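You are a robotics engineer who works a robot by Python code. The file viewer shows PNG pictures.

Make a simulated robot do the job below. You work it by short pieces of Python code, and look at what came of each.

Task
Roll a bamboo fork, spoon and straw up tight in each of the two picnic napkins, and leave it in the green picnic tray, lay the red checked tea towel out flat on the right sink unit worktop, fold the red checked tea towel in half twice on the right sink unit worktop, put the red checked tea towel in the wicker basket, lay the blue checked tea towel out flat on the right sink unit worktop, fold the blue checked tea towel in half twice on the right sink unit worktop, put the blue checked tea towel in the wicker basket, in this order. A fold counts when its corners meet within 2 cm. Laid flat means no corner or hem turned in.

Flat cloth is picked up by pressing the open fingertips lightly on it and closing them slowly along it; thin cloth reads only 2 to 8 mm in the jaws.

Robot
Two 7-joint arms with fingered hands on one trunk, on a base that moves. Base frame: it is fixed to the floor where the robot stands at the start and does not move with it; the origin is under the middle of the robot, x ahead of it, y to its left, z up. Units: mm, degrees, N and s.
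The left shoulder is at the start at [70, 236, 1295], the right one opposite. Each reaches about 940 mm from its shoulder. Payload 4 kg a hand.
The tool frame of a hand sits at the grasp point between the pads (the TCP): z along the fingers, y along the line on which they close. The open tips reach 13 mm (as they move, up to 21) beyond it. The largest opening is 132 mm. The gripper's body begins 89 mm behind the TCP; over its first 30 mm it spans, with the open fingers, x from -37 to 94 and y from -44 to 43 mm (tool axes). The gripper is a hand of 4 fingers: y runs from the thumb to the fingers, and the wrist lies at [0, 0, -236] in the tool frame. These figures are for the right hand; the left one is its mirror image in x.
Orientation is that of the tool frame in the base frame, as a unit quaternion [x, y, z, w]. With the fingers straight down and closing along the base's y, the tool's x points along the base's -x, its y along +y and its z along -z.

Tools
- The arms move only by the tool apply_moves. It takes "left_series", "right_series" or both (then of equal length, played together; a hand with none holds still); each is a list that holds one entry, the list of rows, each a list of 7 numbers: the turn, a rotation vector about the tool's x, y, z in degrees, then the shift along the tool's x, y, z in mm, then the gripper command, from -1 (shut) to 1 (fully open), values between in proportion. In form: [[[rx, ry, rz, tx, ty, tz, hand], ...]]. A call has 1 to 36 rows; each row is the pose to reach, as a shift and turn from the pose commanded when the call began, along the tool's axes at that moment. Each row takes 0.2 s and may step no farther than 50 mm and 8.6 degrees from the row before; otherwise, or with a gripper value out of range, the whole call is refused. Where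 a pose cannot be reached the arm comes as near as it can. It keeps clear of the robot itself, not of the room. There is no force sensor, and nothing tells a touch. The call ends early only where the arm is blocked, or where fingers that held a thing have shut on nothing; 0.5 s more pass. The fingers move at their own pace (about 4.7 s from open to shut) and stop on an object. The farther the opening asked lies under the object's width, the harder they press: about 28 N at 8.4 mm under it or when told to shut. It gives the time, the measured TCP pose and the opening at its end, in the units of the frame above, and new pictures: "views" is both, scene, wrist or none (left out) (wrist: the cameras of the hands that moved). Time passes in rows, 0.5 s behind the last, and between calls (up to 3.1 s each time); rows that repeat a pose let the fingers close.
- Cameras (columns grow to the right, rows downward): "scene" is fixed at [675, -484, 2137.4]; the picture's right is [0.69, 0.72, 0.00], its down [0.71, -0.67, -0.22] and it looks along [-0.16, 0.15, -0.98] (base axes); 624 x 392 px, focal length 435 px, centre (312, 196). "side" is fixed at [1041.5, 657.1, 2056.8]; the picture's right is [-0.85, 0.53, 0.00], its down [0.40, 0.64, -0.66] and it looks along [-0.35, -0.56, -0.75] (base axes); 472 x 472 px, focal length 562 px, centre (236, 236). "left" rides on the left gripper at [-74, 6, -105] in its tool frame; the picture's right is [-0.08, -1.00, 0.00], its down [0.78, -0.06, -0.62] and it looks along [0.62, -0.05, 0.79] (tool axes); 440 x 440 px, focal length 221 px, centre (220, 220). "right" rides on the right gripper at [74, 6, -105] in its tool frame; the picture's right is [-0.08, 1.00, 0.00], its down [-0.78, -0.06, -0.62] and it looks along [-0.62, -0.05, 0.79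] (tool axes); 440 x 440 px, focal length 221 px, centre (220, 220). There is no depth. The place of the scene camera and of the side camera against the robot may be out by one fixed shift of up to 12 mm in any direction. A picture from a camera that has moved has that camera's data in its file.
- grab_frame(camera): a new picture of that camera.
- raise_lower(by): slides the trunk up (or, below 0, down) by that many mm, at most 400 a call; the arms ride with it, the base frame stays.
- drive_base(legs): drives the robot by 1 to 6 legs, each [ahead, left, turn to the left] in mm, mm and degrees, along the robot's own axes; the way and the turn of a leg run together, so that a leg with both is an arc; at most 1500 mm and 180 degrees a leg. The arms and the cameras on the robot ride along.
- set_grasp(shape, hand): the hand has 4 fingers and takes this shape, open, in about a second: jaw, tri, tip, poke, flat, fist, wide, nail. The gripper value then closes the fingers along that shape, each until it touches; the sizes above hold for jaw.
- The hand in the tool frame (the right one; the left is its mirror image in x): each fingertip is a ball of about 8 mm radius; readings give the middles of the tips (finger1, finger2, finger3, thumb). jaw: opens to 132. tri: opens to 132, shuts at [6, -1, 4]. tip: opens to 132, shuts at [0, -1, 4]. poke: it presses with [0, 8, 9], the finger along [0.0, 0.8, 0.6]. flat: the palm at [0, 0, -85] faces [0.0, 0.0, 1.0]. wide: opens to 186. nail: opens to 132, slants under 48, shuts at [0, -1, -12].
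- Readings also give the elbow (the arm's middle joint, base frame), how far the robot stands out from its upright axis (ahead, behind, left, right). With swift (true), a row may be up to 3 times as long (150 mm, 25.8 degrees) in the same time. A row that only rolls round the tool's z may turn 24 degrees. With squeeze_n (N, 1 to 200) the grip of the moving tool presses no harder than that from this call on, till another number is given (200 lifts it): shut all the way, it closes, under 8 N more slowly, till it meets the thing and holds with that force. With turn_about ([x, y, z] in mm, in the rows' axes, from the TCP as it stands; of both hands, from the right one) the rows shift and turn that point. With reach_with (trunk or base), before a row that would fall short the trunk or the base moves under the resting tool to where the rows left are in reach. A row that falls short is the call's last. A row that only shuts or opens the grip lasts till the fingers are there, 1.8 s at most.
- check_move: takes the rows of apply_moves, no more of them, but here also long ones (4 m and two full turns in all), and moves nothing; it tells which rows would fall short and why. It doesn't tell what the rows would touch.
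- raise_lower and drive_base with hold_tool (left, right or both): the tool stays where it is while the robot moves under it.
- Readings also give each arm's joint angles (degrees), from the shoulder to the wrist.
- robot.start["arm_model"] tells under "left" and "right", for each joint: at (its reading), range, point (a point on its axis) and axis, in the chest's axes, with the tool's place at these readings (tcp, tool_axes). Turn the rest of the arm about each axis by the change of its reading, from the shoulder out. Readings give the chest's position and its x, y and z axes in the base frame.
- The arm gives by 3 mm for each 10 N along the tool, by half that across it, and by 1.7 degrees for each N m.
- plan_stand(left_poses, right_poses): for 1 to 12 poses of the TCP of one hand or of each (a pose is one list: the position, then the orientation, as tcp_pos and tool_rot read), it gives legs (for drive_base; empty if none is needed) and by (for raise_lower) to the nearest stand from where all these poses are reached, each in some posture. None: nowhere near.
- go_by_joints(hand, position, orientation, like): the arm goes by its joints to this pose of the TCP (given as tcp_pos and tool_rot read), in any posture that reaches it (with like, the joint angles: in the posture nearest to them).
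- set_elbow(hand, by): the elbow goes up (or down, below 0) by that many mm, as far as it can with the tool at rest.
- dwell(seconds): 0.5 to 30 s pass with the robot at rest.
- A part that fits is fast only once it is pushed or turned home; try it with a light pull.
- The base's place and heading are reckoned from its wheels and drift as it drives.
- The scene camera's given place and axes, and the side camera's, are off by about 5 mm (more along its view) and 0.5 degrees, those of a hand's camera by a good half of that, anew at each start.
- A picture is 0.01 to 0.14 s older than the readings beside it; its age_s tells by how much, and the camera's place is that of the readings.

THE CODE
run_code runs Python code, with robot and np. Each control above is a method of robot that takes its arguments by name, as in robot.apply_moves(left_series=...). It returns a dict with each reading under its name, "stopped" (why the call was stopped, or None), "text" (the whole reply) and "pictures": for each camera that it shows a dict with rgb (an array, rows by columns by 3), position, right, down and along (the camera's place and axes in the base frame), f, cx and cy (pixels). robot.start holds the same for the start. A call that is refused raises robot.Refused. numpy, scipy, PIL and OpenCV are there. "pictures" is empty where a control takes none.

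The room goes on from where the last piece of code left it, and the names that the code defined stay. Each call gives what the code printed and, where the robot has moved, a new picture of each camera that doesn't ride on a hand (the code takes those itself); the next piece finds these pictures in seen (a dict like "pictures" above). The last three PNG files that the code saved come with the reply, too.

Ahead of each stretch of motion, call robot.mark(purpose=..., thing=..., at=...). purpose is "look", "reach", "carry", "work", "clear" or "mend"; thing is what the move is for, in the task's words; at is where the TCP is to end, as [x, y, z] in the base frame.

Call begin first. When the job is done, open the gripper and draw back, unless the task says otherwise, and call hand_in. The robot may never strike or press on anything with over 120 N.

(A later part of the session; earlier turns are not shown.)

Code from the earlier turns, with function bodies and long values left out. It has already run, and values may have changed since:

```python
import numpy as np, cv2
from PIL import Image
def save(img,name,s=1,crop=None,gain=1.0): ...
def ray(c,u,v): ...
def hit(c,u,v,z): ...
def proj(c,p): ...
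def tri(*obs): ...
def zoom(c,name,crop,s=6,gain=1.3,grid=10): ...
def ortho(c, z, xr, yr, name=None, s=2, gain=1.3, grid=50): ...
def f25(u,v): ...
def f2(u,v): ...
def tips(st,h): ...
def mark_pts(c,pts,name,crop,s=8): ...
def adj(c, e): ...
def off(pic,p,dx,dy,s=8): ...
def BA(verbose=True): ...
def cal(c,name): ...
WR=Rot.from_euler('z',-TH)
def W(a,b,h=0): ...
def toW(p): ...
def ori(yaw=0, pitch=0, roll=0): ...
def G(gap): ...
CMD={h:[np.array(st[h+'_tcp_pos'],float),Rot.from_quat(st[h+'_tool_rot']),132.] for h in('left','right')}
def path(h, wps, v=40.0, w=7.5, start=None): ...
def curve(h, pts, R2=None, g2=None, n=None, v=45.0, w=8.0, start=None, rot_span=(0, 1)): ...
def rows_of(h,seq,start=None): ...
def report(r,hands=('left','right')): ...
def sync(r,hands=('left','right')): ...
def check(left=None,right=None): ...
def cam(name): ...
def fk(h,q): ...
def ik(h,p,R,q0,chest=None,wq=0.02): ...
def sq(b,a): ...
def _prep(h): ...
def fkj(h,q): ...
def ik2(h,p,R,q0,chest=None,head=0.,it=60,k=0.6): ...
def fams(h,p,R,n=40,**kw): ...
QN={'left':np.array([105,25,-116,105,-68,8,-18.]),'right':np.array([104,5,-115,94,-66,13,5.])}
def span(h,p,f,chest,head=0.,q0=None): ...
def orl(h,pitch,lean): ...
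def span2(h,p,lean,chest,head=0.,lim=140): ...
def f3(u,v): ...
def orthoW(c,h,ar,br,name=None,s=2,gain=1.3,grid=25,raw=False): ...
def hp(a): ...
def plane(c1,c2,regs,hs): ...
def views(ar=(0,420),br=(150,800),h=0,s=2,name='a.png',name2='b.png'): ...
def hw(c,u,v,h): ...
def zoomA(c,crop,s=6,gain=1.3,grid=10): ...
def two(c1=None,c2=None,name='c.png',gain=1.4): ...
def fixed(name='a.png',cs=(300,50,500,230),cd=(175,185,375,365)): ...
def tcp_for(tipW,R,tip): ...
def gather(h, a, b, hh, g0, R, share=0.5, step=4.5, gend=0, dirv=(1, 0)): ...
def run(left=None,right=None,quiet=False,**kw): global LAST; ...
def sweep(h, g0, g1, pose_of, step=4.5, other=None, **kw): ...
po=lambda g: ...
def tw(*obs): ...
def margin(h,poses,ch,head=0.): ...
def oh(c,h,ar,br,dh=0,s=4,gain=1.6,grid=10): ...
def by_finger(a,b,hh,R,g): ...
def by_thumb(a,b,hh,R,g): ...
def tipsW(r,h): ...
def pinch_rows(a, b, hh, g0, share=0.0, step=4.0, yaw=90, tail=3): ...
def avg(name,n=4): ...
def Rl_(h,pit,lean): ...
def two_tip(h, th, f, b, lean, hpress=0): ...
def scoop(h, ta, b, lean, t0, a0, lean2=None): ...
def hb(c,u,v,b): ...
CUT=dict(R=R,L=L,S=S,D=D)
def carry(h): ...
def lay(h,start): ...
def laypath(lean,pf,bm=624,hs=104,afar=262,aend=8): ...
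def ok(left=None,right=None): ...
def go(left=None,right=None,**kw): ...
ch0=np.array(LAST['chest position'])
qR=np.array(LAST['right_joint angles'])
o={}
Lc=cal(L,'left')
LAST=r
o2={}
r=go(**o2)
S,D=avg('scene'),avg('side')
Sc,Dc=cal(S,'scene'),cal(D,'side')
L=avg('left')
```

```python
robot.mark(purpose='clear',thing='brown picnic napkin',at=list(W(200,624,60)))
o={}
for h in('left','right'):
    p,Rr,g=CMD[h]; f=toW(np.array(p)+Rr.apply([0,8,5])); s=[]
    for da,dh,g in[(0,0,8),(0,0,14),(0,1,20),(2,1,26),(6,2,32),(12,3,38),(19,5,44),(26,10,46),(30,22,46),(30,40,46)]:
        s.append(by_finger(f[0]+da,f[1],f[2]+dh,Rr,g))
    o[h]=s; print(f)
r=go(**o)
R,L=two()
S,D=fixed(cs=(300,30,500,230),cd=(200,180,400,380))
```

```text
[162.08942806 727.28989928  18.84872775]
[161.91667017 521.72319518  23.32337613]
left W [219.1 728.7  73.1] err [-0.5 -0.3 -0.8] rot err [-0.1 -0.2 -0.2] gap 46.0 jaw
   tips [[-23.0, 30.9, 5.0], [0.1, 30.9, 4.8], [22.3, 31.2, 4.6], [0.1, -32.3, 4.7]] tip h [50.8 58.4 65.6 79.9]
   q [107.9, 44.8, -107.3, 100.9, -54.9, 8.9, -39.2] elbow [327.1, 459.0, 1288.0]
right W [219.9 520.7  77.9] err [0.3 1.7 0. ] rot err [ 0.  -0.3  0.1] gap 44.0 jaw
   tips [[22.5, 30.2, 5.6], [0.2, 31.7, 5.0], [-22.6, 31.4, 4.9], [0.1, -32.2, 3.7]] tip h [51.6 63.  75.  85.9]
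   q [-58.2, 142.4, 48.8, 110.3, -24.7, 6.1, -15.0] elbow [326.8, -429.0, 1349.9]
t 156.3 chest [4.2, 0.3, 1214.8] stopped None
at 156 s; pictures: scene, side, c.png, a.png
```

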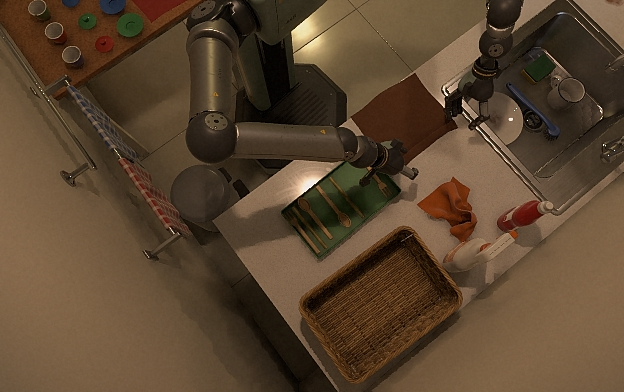

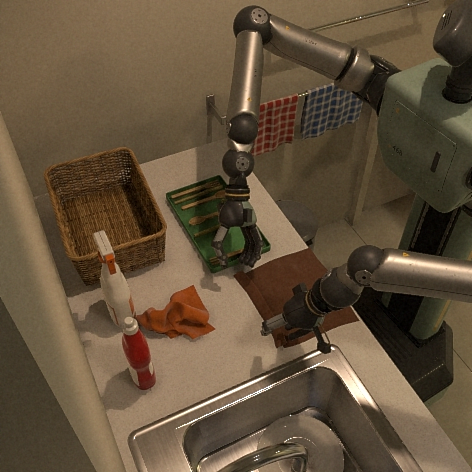

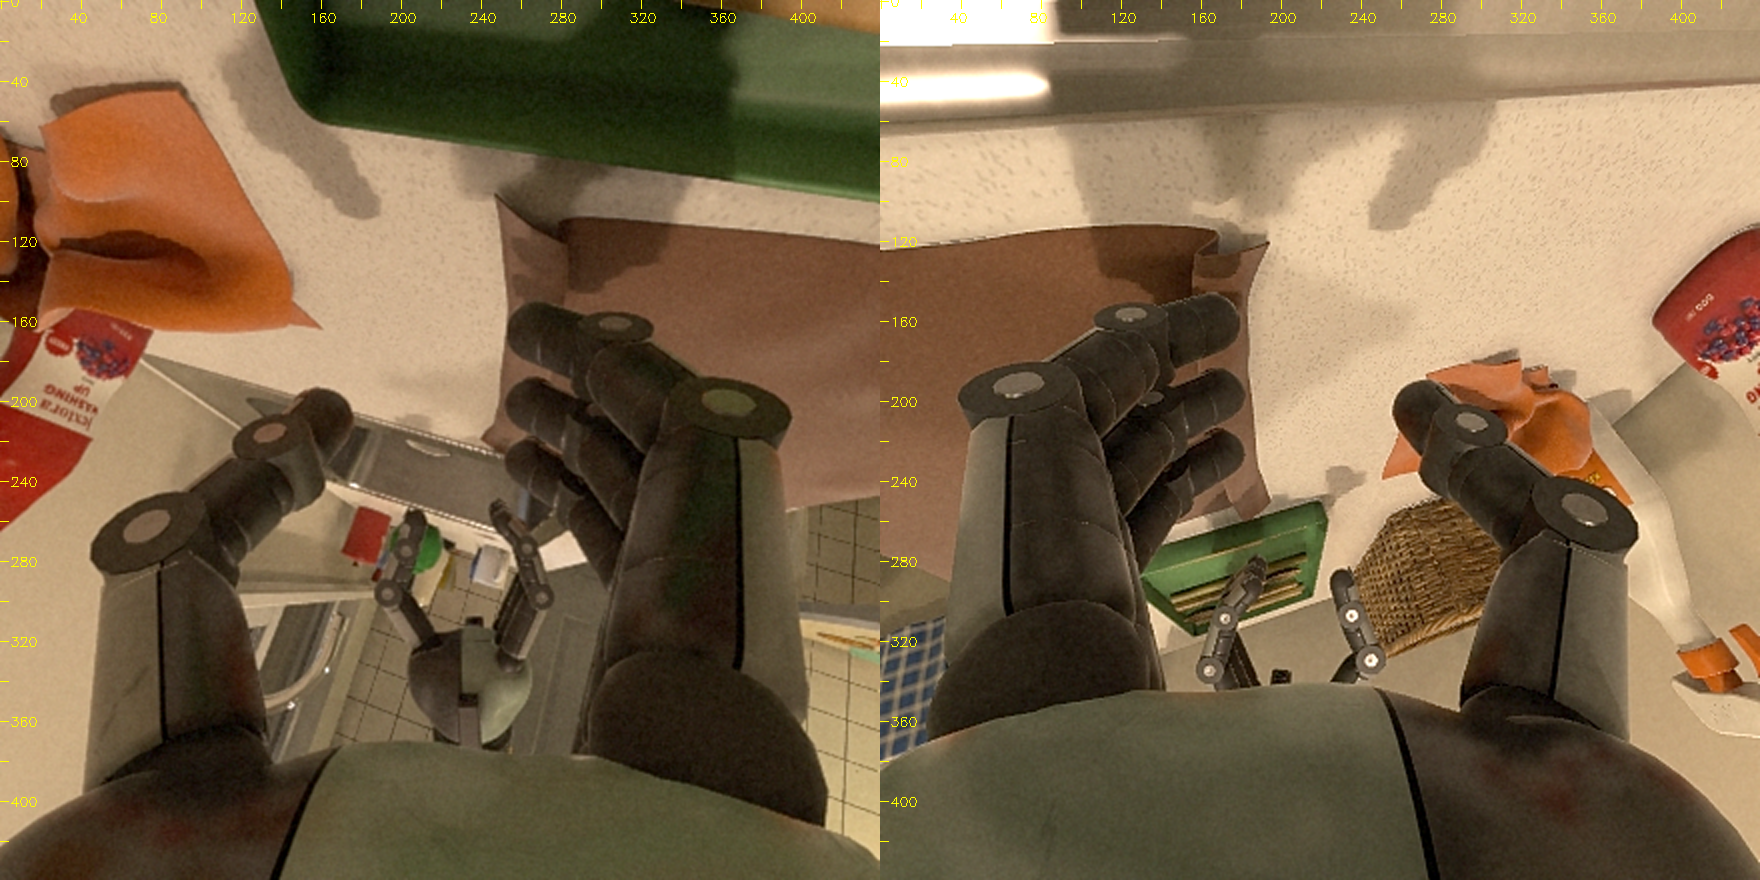

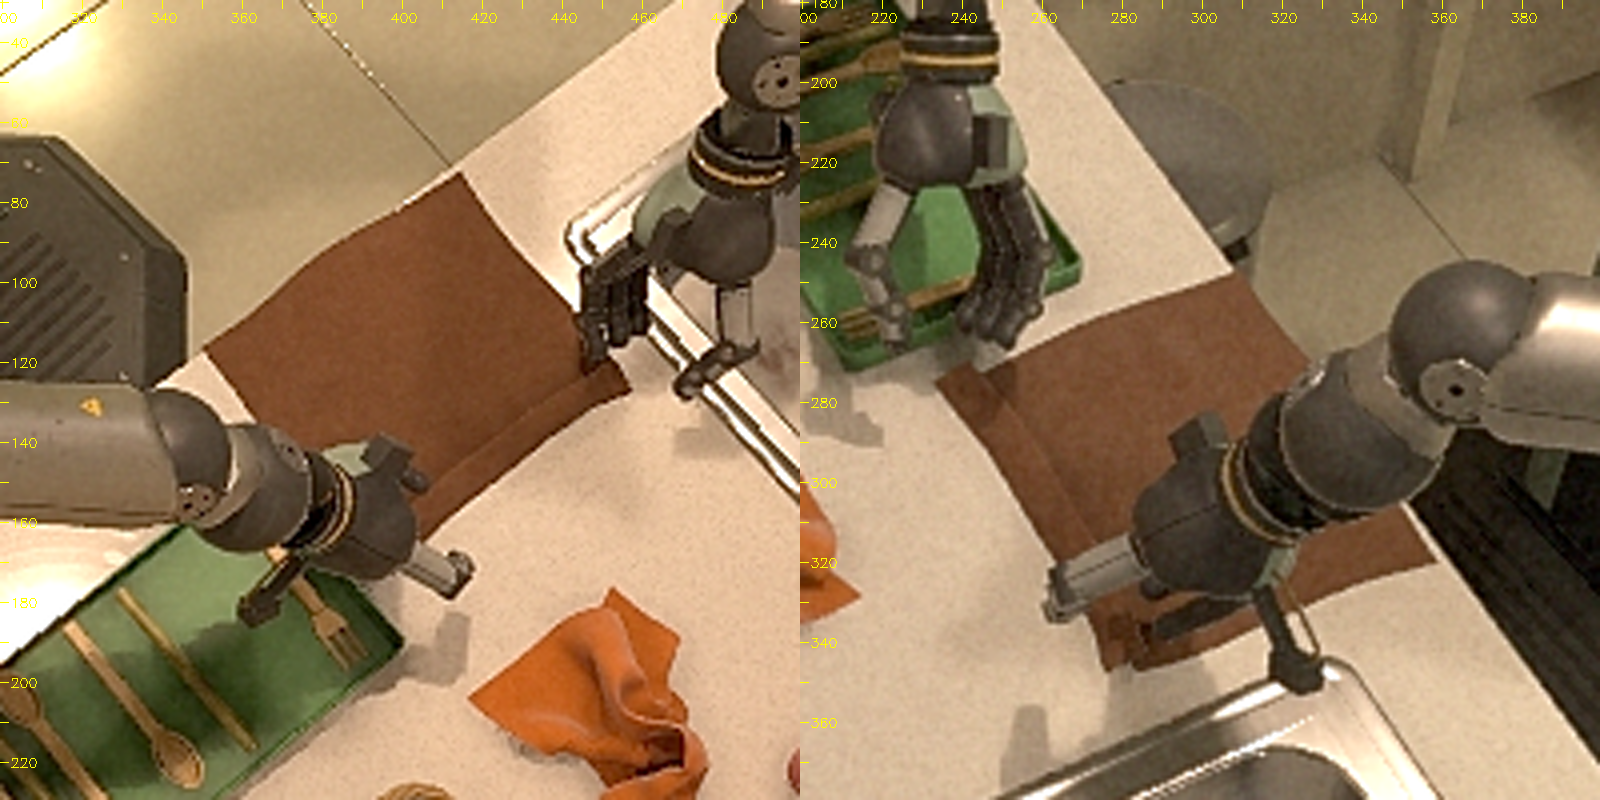

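```python
R,L,S,D=avg('right'),avg('left'),avg('scene'),avg('side'); Rc,Lc,Sc,Dc=cal(R,'right'),cal(L,'left'),cal(S,'scene'),cal(D,'side')
print('L corner',tw((Lc,194,121),(Sc,457,128),(Dc,275,347)),'R corner',tw((Rc,248,96),(Dc,233,275)))
print([hw(Lc,u,v,hh) for u,v,hh in((167,116,0),(157,125,10),(184,170,0),(185,210,0),(194,250,0))])
print([hw(Sc,u,v,0) for u,v in((430,143),(418,152),(425,132),(351,118),(414,72),(378,94))])
Image.fromarray(np.hstack([zoomA(L,(130,90,230,190),8,1.6),zoomA(R,(220,70,320,170),8,1.8)])).save('a.png')
ch0=np.array(LAST['chest position'])
for h in('left','right'):
    for yaw in(0,180,90,-90):
        pts=[(180,b,10) for b in(445,335,285,235,185)] if yaw in(0,180) else [(50,630,15),(120,630,15)]
        print(h,yaw,[margin(h,[(W(*p),ori(yaw))],ch0+[0,0,80])[0] for p in pts])
```

```text
L corner (array([224., 737.,   3.]), [1.3, 0.8, 1.5]) R corner (array([222., 508.,   5.]), [0.6, 0.6])
[array([204.3, 742.2,   0. ]), array([195.8, 743.3,  10. ]), array([212.9, 687.9,   0. ]), array([210.2, 624.6,   0. ]), array([218.1, 508.3,   0. ])]
[array([209.5, 644.7,   0. ]), array([208.7, 598.4,   0. ]), array([174.3, 655.8,   0. ]), array([  3.4, 510.1,   0. ]), array([  5.8, 758. ,   0. ]), array([ -6.4, 624. ,   0. ])]
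left 0 [2, -104, -150, -196, -238]
left 180 [2, -109, -135, -185, -234]
left 90 [18, 17]
left -90 [0, -22]
right 0 [16, 14, 13, 12, 12]
right 180 [18, 16, 15, 15, 14]
right 90 [19, 17]
right -90 [-41, 0]
at 156 s; pictures: a.png
```

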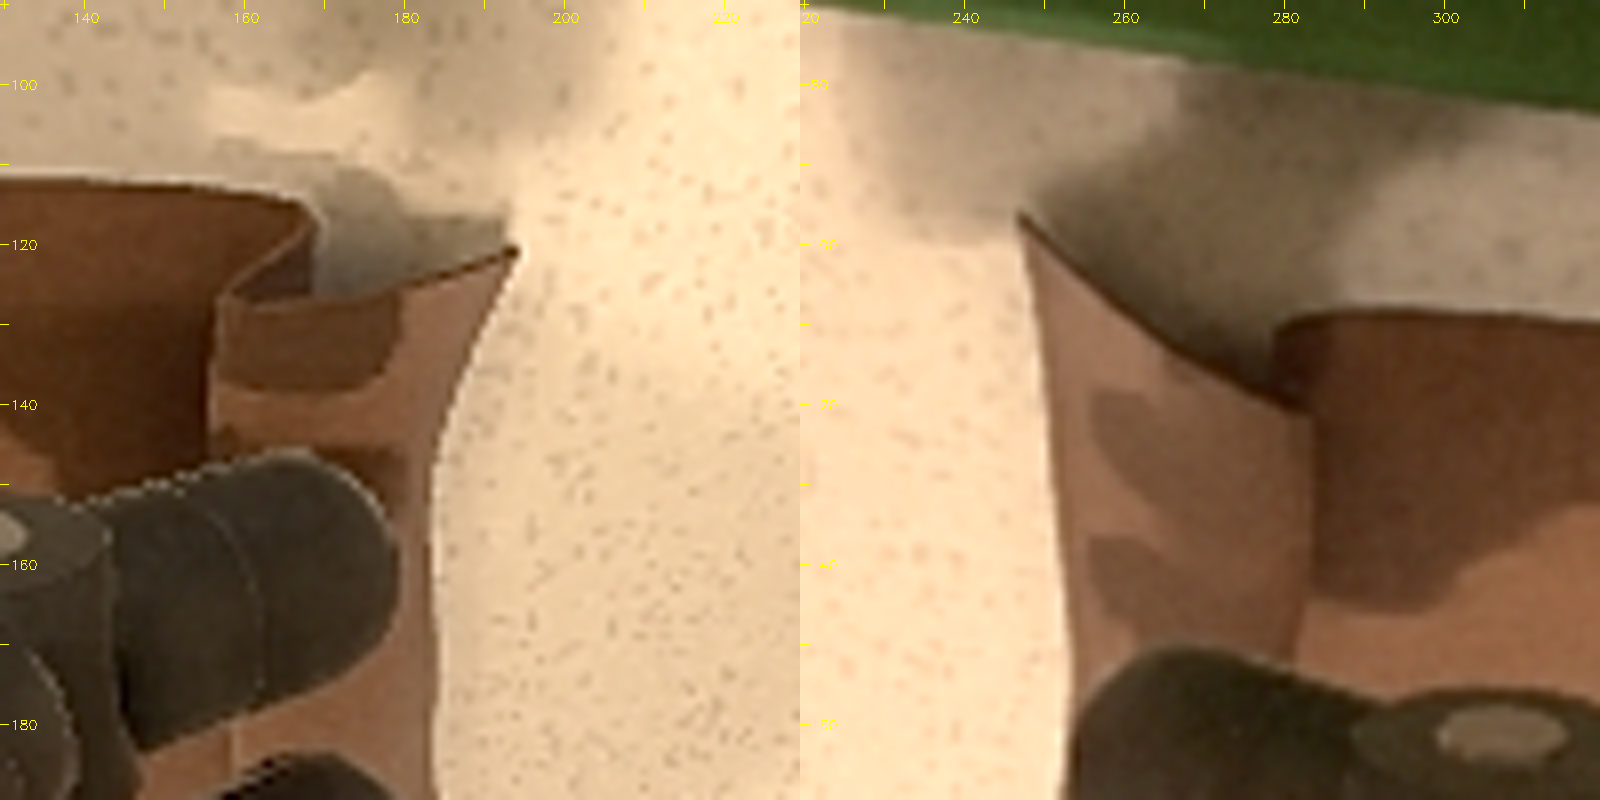

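```python
R0=Rl_('left',0,0)
pe=by_thumb(203,626,7.8+9,R0,40)
Lq=curve('left',[W(205,690,78),W(178,632,55),pe[0]],R0,40,n=8,rot_span=(0,.85))
Lq+=[by_thumb(203,626,hh,R0,40) for hh in(11,5.3)]
Rq=curve('right',[W(205,470,125),W(120,350,165),W(90,260,165)],Rl_('right',0,10),40,n=10)
robot.mark(purpose='mend',thing='brown picnic napkin',at=list(Lq[-1][0]))
r=go(left=Lq,right=Rq)
print(tipsW(r,'left'))
R,L=two()
S,D=fixed(cs=(300,30,500,230),cd=(200,180,400,380))
```

```text
left W [172.5 624.5  11.5] err [-0.5 -1.5  2.2] rot err [-0.4 -0.1  0.2] gap 36.7 jaw
   tips [[-22.6, 25.7, 4.4], [-0.6, 25.2, 4.9], [23.0, 26.0, 5.1], [0.2, -25.2, 2.3]] tip h [7.3 6.8 6.6 9. ]
   q [108.5, 10.6, -115.2, 84.5, -70.3, 20.3, -22.5] elbow [403.0, 272.0, 1312.1]
right W [ 91.5 260.2 164. ] err [ 1.5  0.2 -1. ] rot err [ 0.1 -0.2 -0.1] gap 39.8 jaw
   tips [[22.6, 28.1, 4.7], [-0.1, 28.1, 4.8], [-23.5, 27.9, 4.8], [-0.6, -29.3, 3.4]] tip h [155.4 159.3 163.4 160.8]
   q [-22.2, 126.5, 33.0, 118.5, -66.9, 36.9, -28.8] elbow [177.1, -505.1, 1409.0]
t 159.3 chest [3.2, -1.6, 1214.7] stopped None
[[146.8 647.2   7.3]
 [147.3 625.2   6.8]
 [146.4 601.6   6.6]
 [197.7 624.3   9. ]]
at 160 s; pictures: scene, side, c.png, a.png
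```

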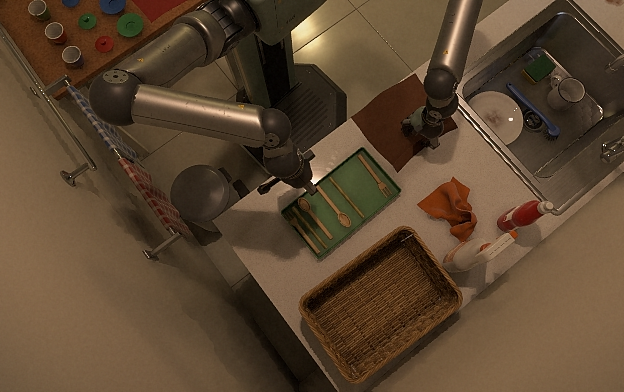

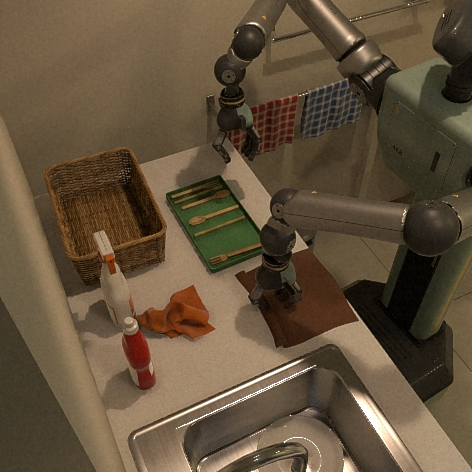

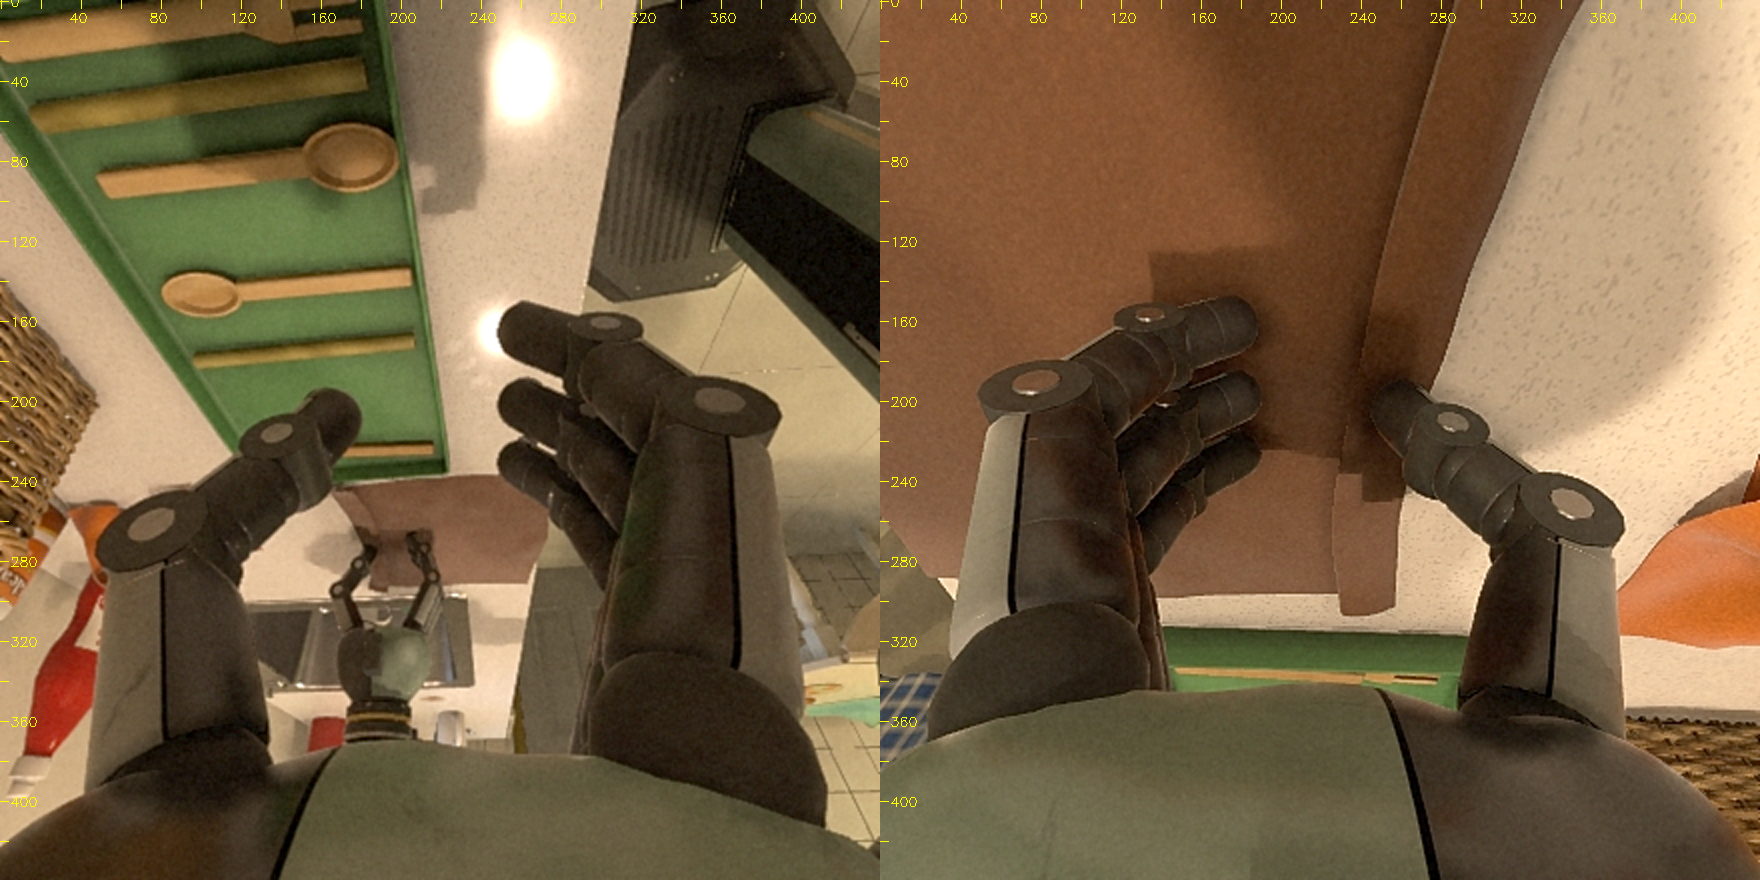

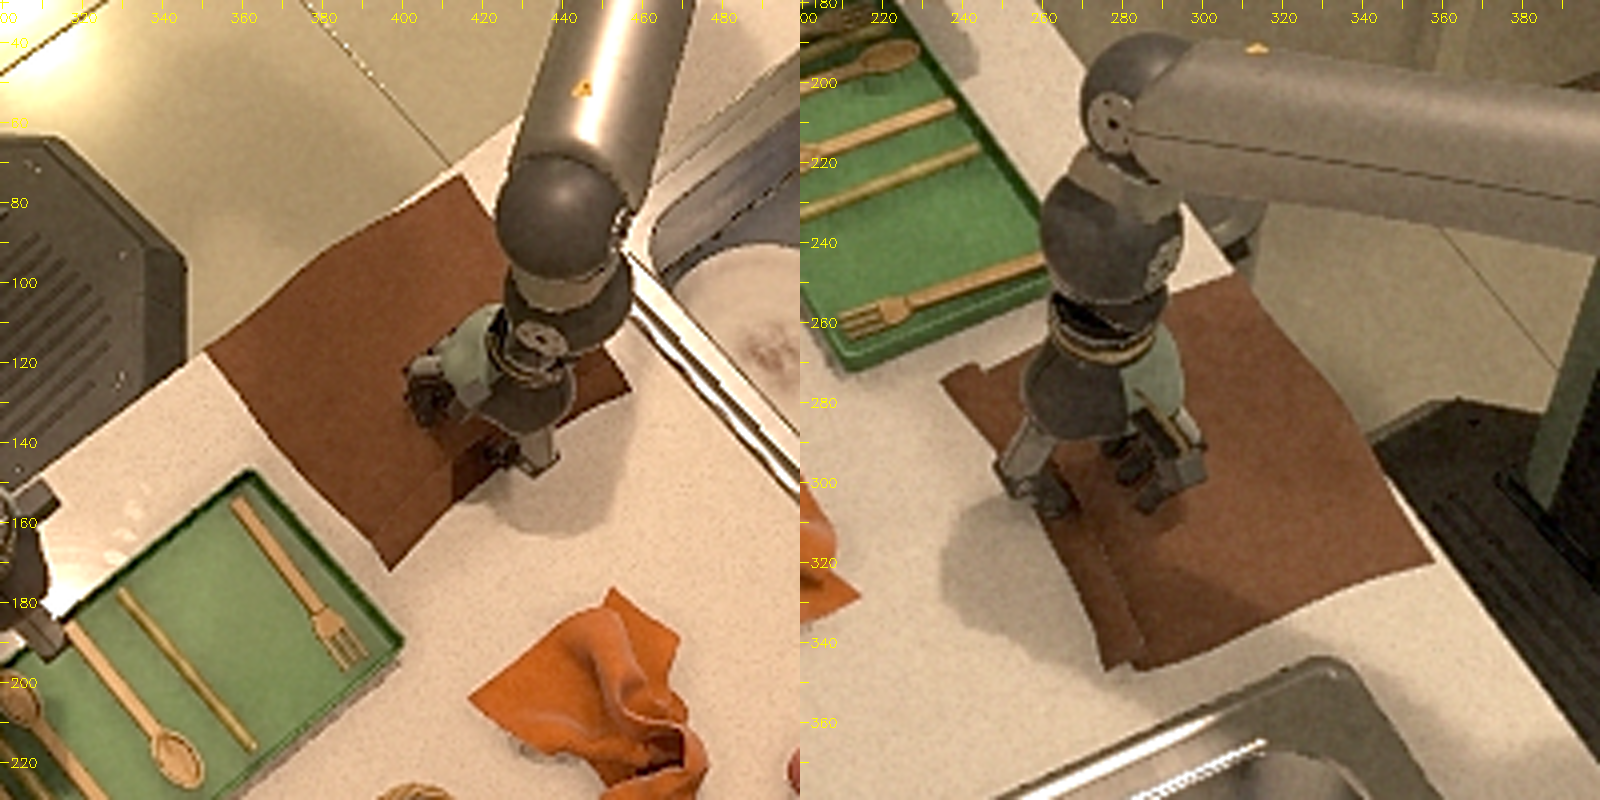

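```python
Lq=[by_thumb(203,626,5.3,R0,g) for g in(45,50,55,60,65,70,72)]
robot.mark(purpose='work',thing='brown picnic napkin',at=list(Lq[-1][0]))
r=go(left=Lq)
print(tipsW(r,'left'))
R,L=two()
S,D=fixed(cs=(300,30,500,230),cd=(200,180,400,380))
```

```text
left W [158.4 624.6  11.1] err [ 1.4 -1.4  1.8] rot err [-0.5  0.   0.2] gap 79.9 jaw
   tips [[-22.7, 49.9, 5.4], [0.5, 50.5, 5.1], [22.5, 49.9, 5.3], [-0.1, -51.3, 3.9]] tip h [6.1 6.4 6.2 6.8]
   q [108.6, 12.3, -114.2, 88.6, -70.4, 19.0, -20.3] elbow [402.0, 281.0, 1312.9]
t 161.4 chest [3.9, -1.5, 1214.5] stopped None
[[108.5 647.5   6.1]
 [107.9 624.3   6.4]
 [108.4 602.3   6.2]
 [209.7 624.6   6.8]]
at 163 s; pictures: scene, side, c.png, a.png
```

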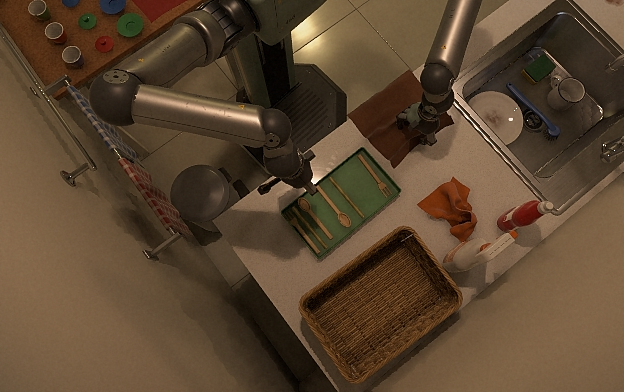

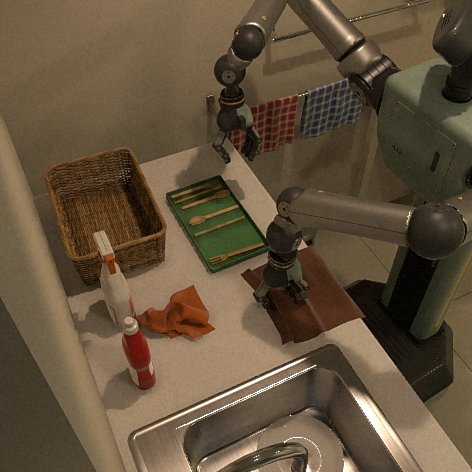

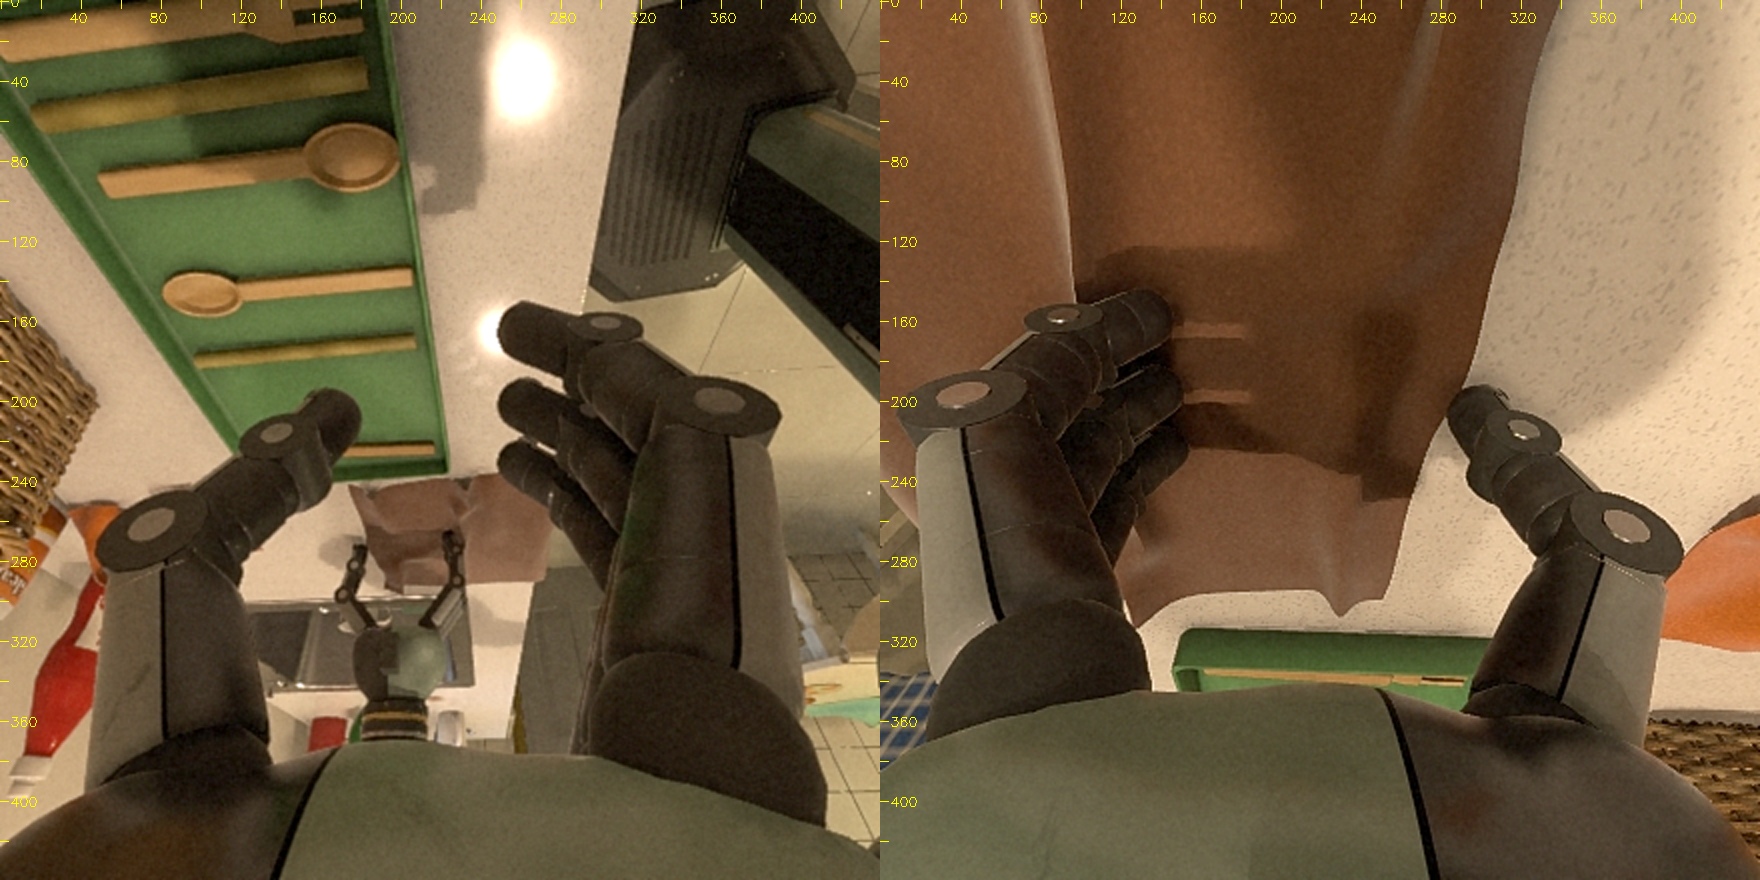

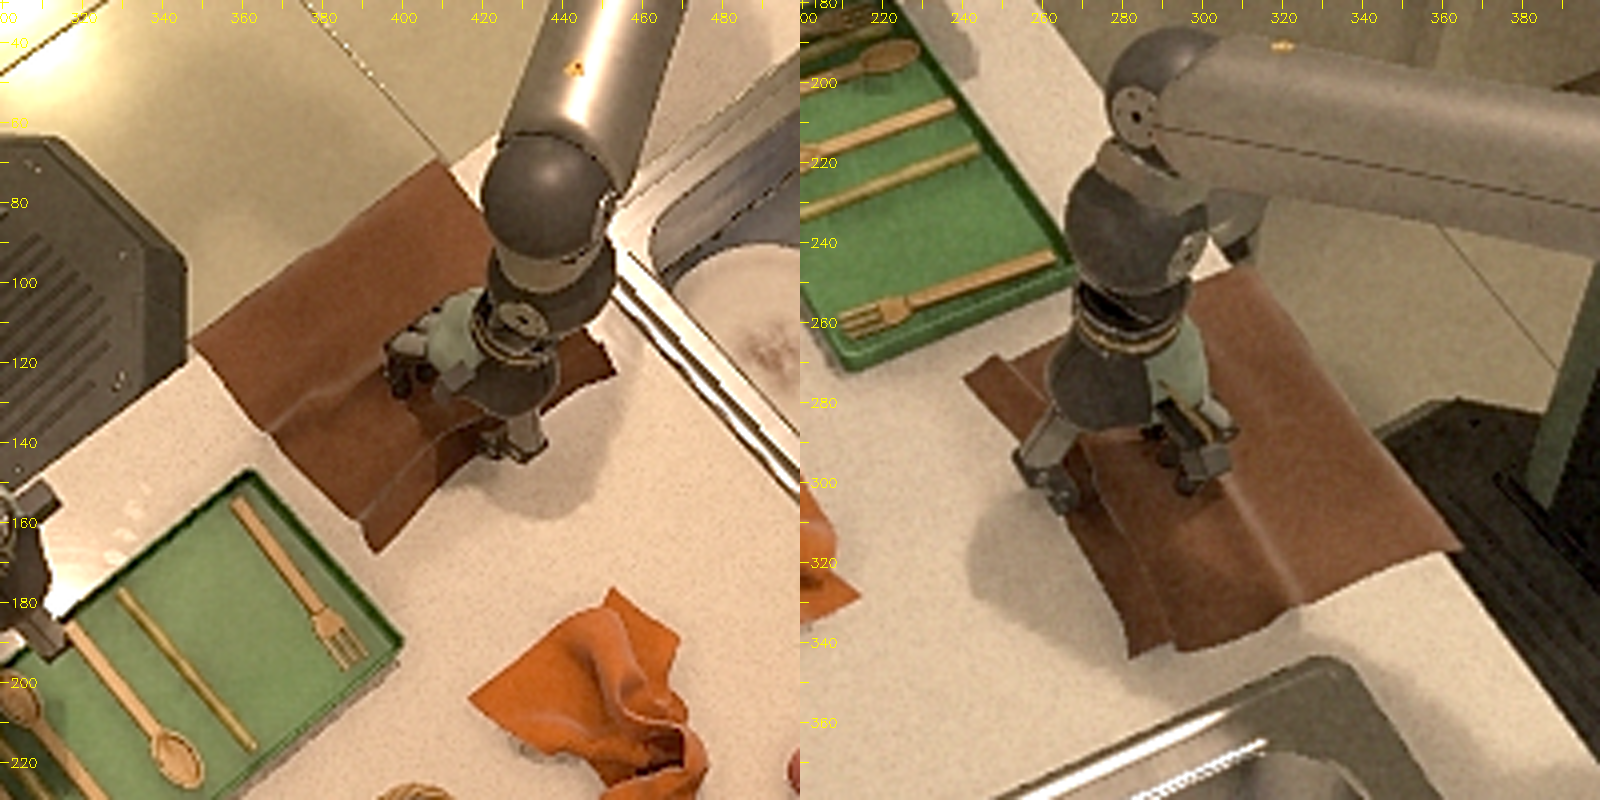

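```python
Rp=Rl_('left',-14,0)
Lq=[by_finger(108,625,9.5,Rl_('left',-7,0),72),by_finger(102,625,9.5,Rp,72)]
Lq+=[by_finger(a,625,9.5,Rp,72) for a in(88,70,52,36,22)]
Lq+=curve('left',[W(35,628,45),W(40,700,90),W(30,790,100)],Rl_('left',0,25),60,n=7,start=Lq[-1])
robot.mark(purpose='work',thing='brown picnic napkin',at=list(Lq[-1][0]))
r=go(left=Lq)
R,L=two()
S,D=fixed(cs=(300,30,500,230),cd=(200,180,400,380))
```

```text
left W [ 30.  790.1  99.9] err [-0.   0.1 -0.1] rot err [0.  0.1 0.1] gap 59.6 jaw
   tips [[-23.1, 38.4, 5.3], [0.4, 38.0, 5.6], [22.6, 36.5, 5.5], [-0.3, -39.5, 2.4]] tip h [ 85.3  95.  104.5  97.6]
   q [119.8, 65.7, -110.4, 120.9, -68.9, 29.5, -34.9] elbow [223.0, 539.9, 1290.1]
t 166.1 chest [3.2, 0.4, 1214.6] stopped None
at 166 s; pictures: scene, side, c.png, a.png
```

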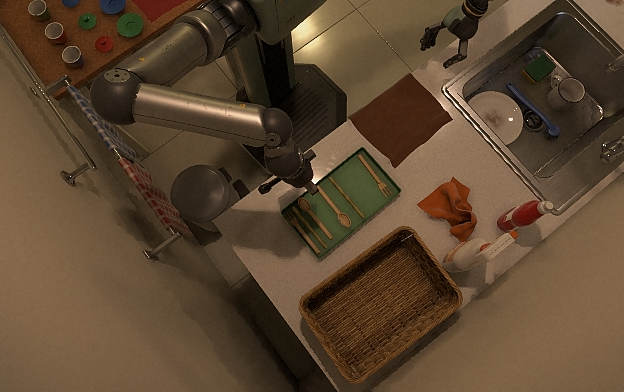

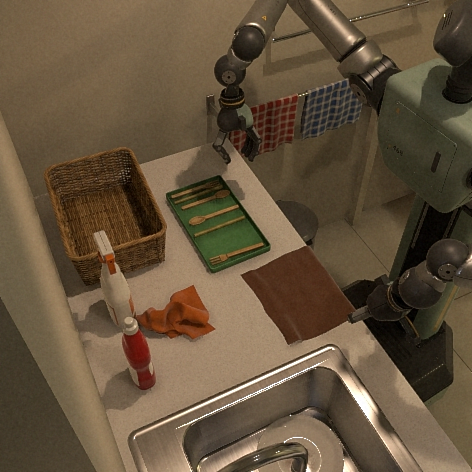

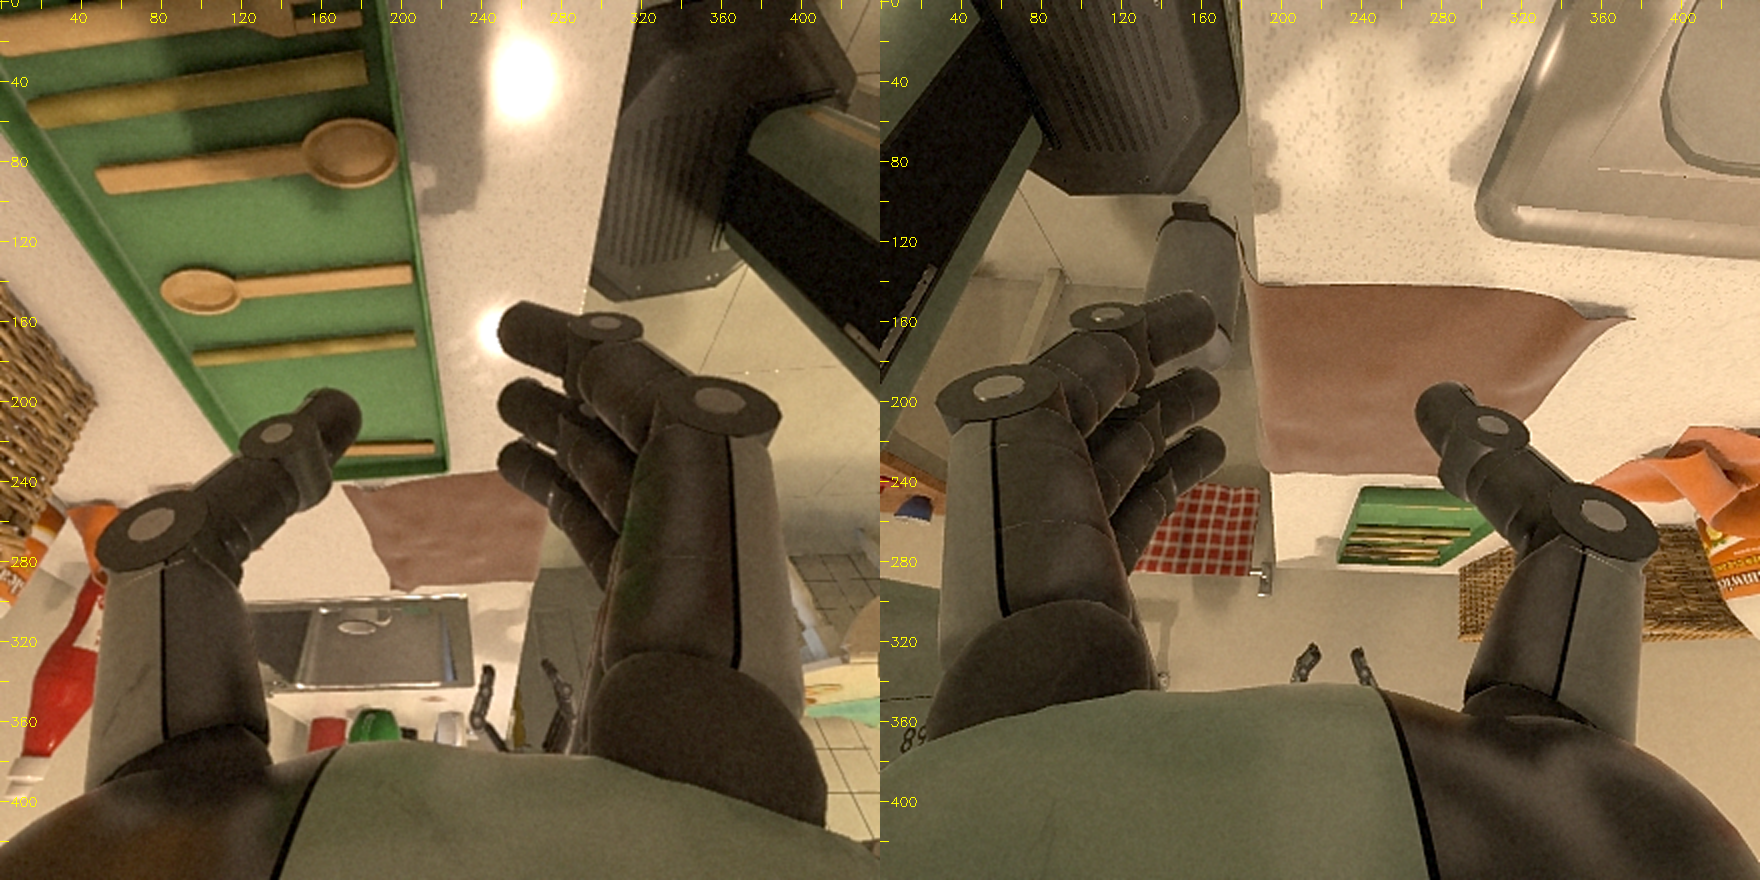

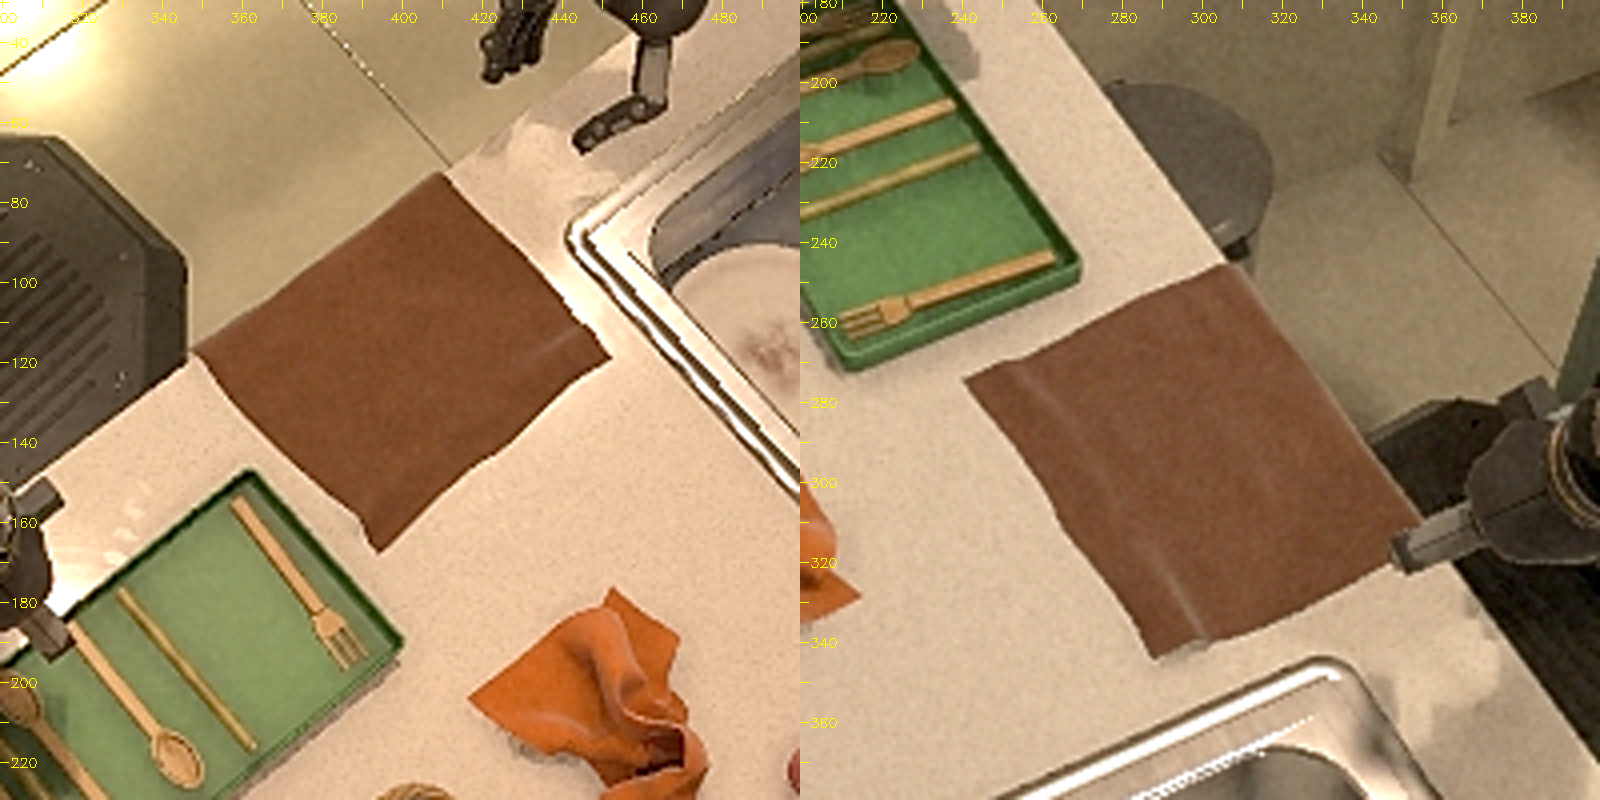

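```python
R,L,S,D=avg('right'),avg('left'),avg('scene'),avg('side'); Rc,Lc,Sc,Dc=cal(R,'right'),cal(L,'left'),cal(S,'scene'),cal(D,'side')
print([hw(Lc,178,108,h) for h in(-25,-35,-45,-55)], hw(Lc,200,142,-1), hw(Lc,376,159,0))
ch0=np.array(LAST['chest position'])
def prange(h,a,b,hh,lean,dz):
    res=[]
    for sg in(-1,1):
        q=QN[h].copy(); best=None
        for pt in range(0,150,5):
            q,e,pp,m=ik2(h,W(a,b,hh),Rl_(h,sg*pt,lean),q,ch0+[0,0,dz])
            if e>1 or m<1: break
            best=sg*pt
        res.append(best)
    return res
for dz in(-80,0,80,160):
    for lean in(20,35,50,70):
        print(dz,lean,[ (prange('right',a,585,20,lean,dz),prange('left',a,670,20,lean,dz)) for a in(30,90)])
```

```text
[array([-11.6, 759.8, -25. ]), array([-13.5, 752.3, -35. ]), array([-15.3, 744.8, -45. ]), array([-17.2, 737.3, -55. ])] [ 11.2 741.8  -1. ] [197.2 737.5   0. ]
-80 20 [([-35, 145], [-20, 55]), ([-60, 85], [-40, 40])]
-80 35 [([-25, 145], [-25, 110]), ([-90, 145], [-145, 80])]
-80 50 [([-25, 145], [-55, 145]), ([-135, 145], [-145, 145])]
-80 70 [([-130, 145], [-145, 145]), ([-145, 145], [-145, 145])]
0 20 [([-45, 100], [-25, 55]), ([-55, 80], [-145, 45])]
0 35 [([-40, 145], [-40, 95]), ([-145, 145], [-145, 75])]
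0 50 [([-120, 145], [-145, 145]), ([-145, 145], [-145, 120])]
0 70 [([-130, 145], [-145, 145]), ([-145, 145], [-145, 145])]
80 20 [([-45, 90], [-145, 55]), ([-80, 75], [-145, 45])]
80 35 [([-145, 120], [-145, 85]), ([-145, 90], [-145, 70])]
80 50 [([-145, 145], [-145, 120]), ([-145, 145], [-145, 90])]
80 70 [([-140, 145], [-145, 145]), ([-145, 145], [-145, 145])]
160 20 [([-70, 80], [-145, 50]), ([-135, 60], [-145, 40])]
160 35 [([-145, 90], [-145, 65]), ([-145, 75], [-145, 50])]
160 50 [([-145, 135], [-145, 95]), ([-145, 90], [-145, 70])]
160 70 [([-145, 145], [-145, 145]), ([-145, 145], [-145, 120])]
at 166 s; pictures: none, as the robot has not moved
```

```python
ch1=ch0+[0,0,80]; qR=np.array(LAST['right_joint angles'])
for tgt,yaw in(((150,290,110),0),((120,290,140),0),((120,290,140),45)):
    qg,e,pp,m=ik2('right',W(*tgt),ori(yaw),QN['right'],ch1); print(tgt,yaw,qg.round(),round(e,1),round(m))
    for t in np.linspace(0,1,7):
        a,b,P_,J=fkj('right',qR+(qg-qR)*t); print('  ',toW(a+ch1).round(),(WR.inv().apply(b[:,2])).round(2),(P_[3]+ch1).round())
Rh,Lh,Sh,Dh=[cal(CUT[k],n) for k,n in(('R','right'),('L','left'),('S','scene'),('D','side'))]
ims=[np.array(orthoW(c,hh,(70,290),(150,500),None,s=2.4,gain=1.3,grid=20)) for c,hh in((Rh,3.5+6),(Lh,-2+6),(Rc,3.5+6),(Sc,6))]
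Image.fromarray(np.vstack([np.hstack(ims[:2]),np.hstack(ims[2:])])).save('a.png')
```

```text
(150, 290, 110) 0 [ 117.   48. -122.  107.  -74.   14.   62.] 0.0 10
   [ 89. 263. 247.] [ 0.01  0.17 -0.98] [ 177. -502. 1490.]
   [ 86. 170. 233.] [ 0.12  0.28 -0.95] [  98. -550. 1438.]
   [ 80. 161. 179.] [ 0.15  0.44 -0.89] [  75. -576. 1356.]
   [ 89. 222. 127.] [ 0.08  0.56 -0.83] [ 114. -579. 1286.]
   [ 99. 302.  98.] [-0.04  0.55 -0.84] [ 191. -559. 1266.]
   [112. 337.  87.] [-0.1   0.36 -0.93] [ 266. -521. 1307.]
   [150. 290. 110.] [ 0.  0. -1.] [ 302. -472. 1398.]
(120, 290, 140) 0 [ 124.   50. -124.  114.  -76.   17.   66.] 0.0 8
   [ 89. 263. 247.] [ 0.01  0.17 -0.98] [ 177. -502. 1490.]
   [ 80. 174. 236.] [ 0.12  0.28 -0.95] [  95. -549. 1440.]
   [ 71. 170. 188.] [ 0.14  0.44 -0.89] [  71. -576. 1360.]
   [ 77. 235. 145.] [ 0.07  0.56 -0.82] [ 109. -580. 1293.]
   [ 83. 312. 124.] [-0.05  0.55 -0.84] [ 184. -562. 1277.]
   [ 90. 342. 118.] [-0.1   0.35 -0.93] [ 255. -528. 1324.]
   [120. 290. 140.] [ 0. -0. -1.] [ 281. -482. 1419.]
(120, 290, 140) 45 [ 124.   50. -124.  114.  -76.   17.   21.] 0.0 8
   [ 89. 263. 247.] [ 0.01  0.17 -0.98] [ 177. -502. 1490.]
   [ 80. 174. 236.] [ 0.12  0.28 -0.95] [  95. -549. 1440.]
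   [ 71. 171. 188.] [ 0.14  0.44 -0.89] [  71. -576. 1359.]
   [ 77. 235. 145.] [ 0.07  0.56 -0.82] [ 109. -580. 1292.]
   [ 82. 312. 124.] [-0.05  0.55 -0.84] [ 185. -562. 1277.]
   [ 90. 342. 118.] [-0.1   0.35 -0.93] [ 255. -527. 1324.]
   [120. 290. 140.] [ 0. -0. -1.] [ 281. -482. 1419.]
at 166 s; pictures: a.png
```

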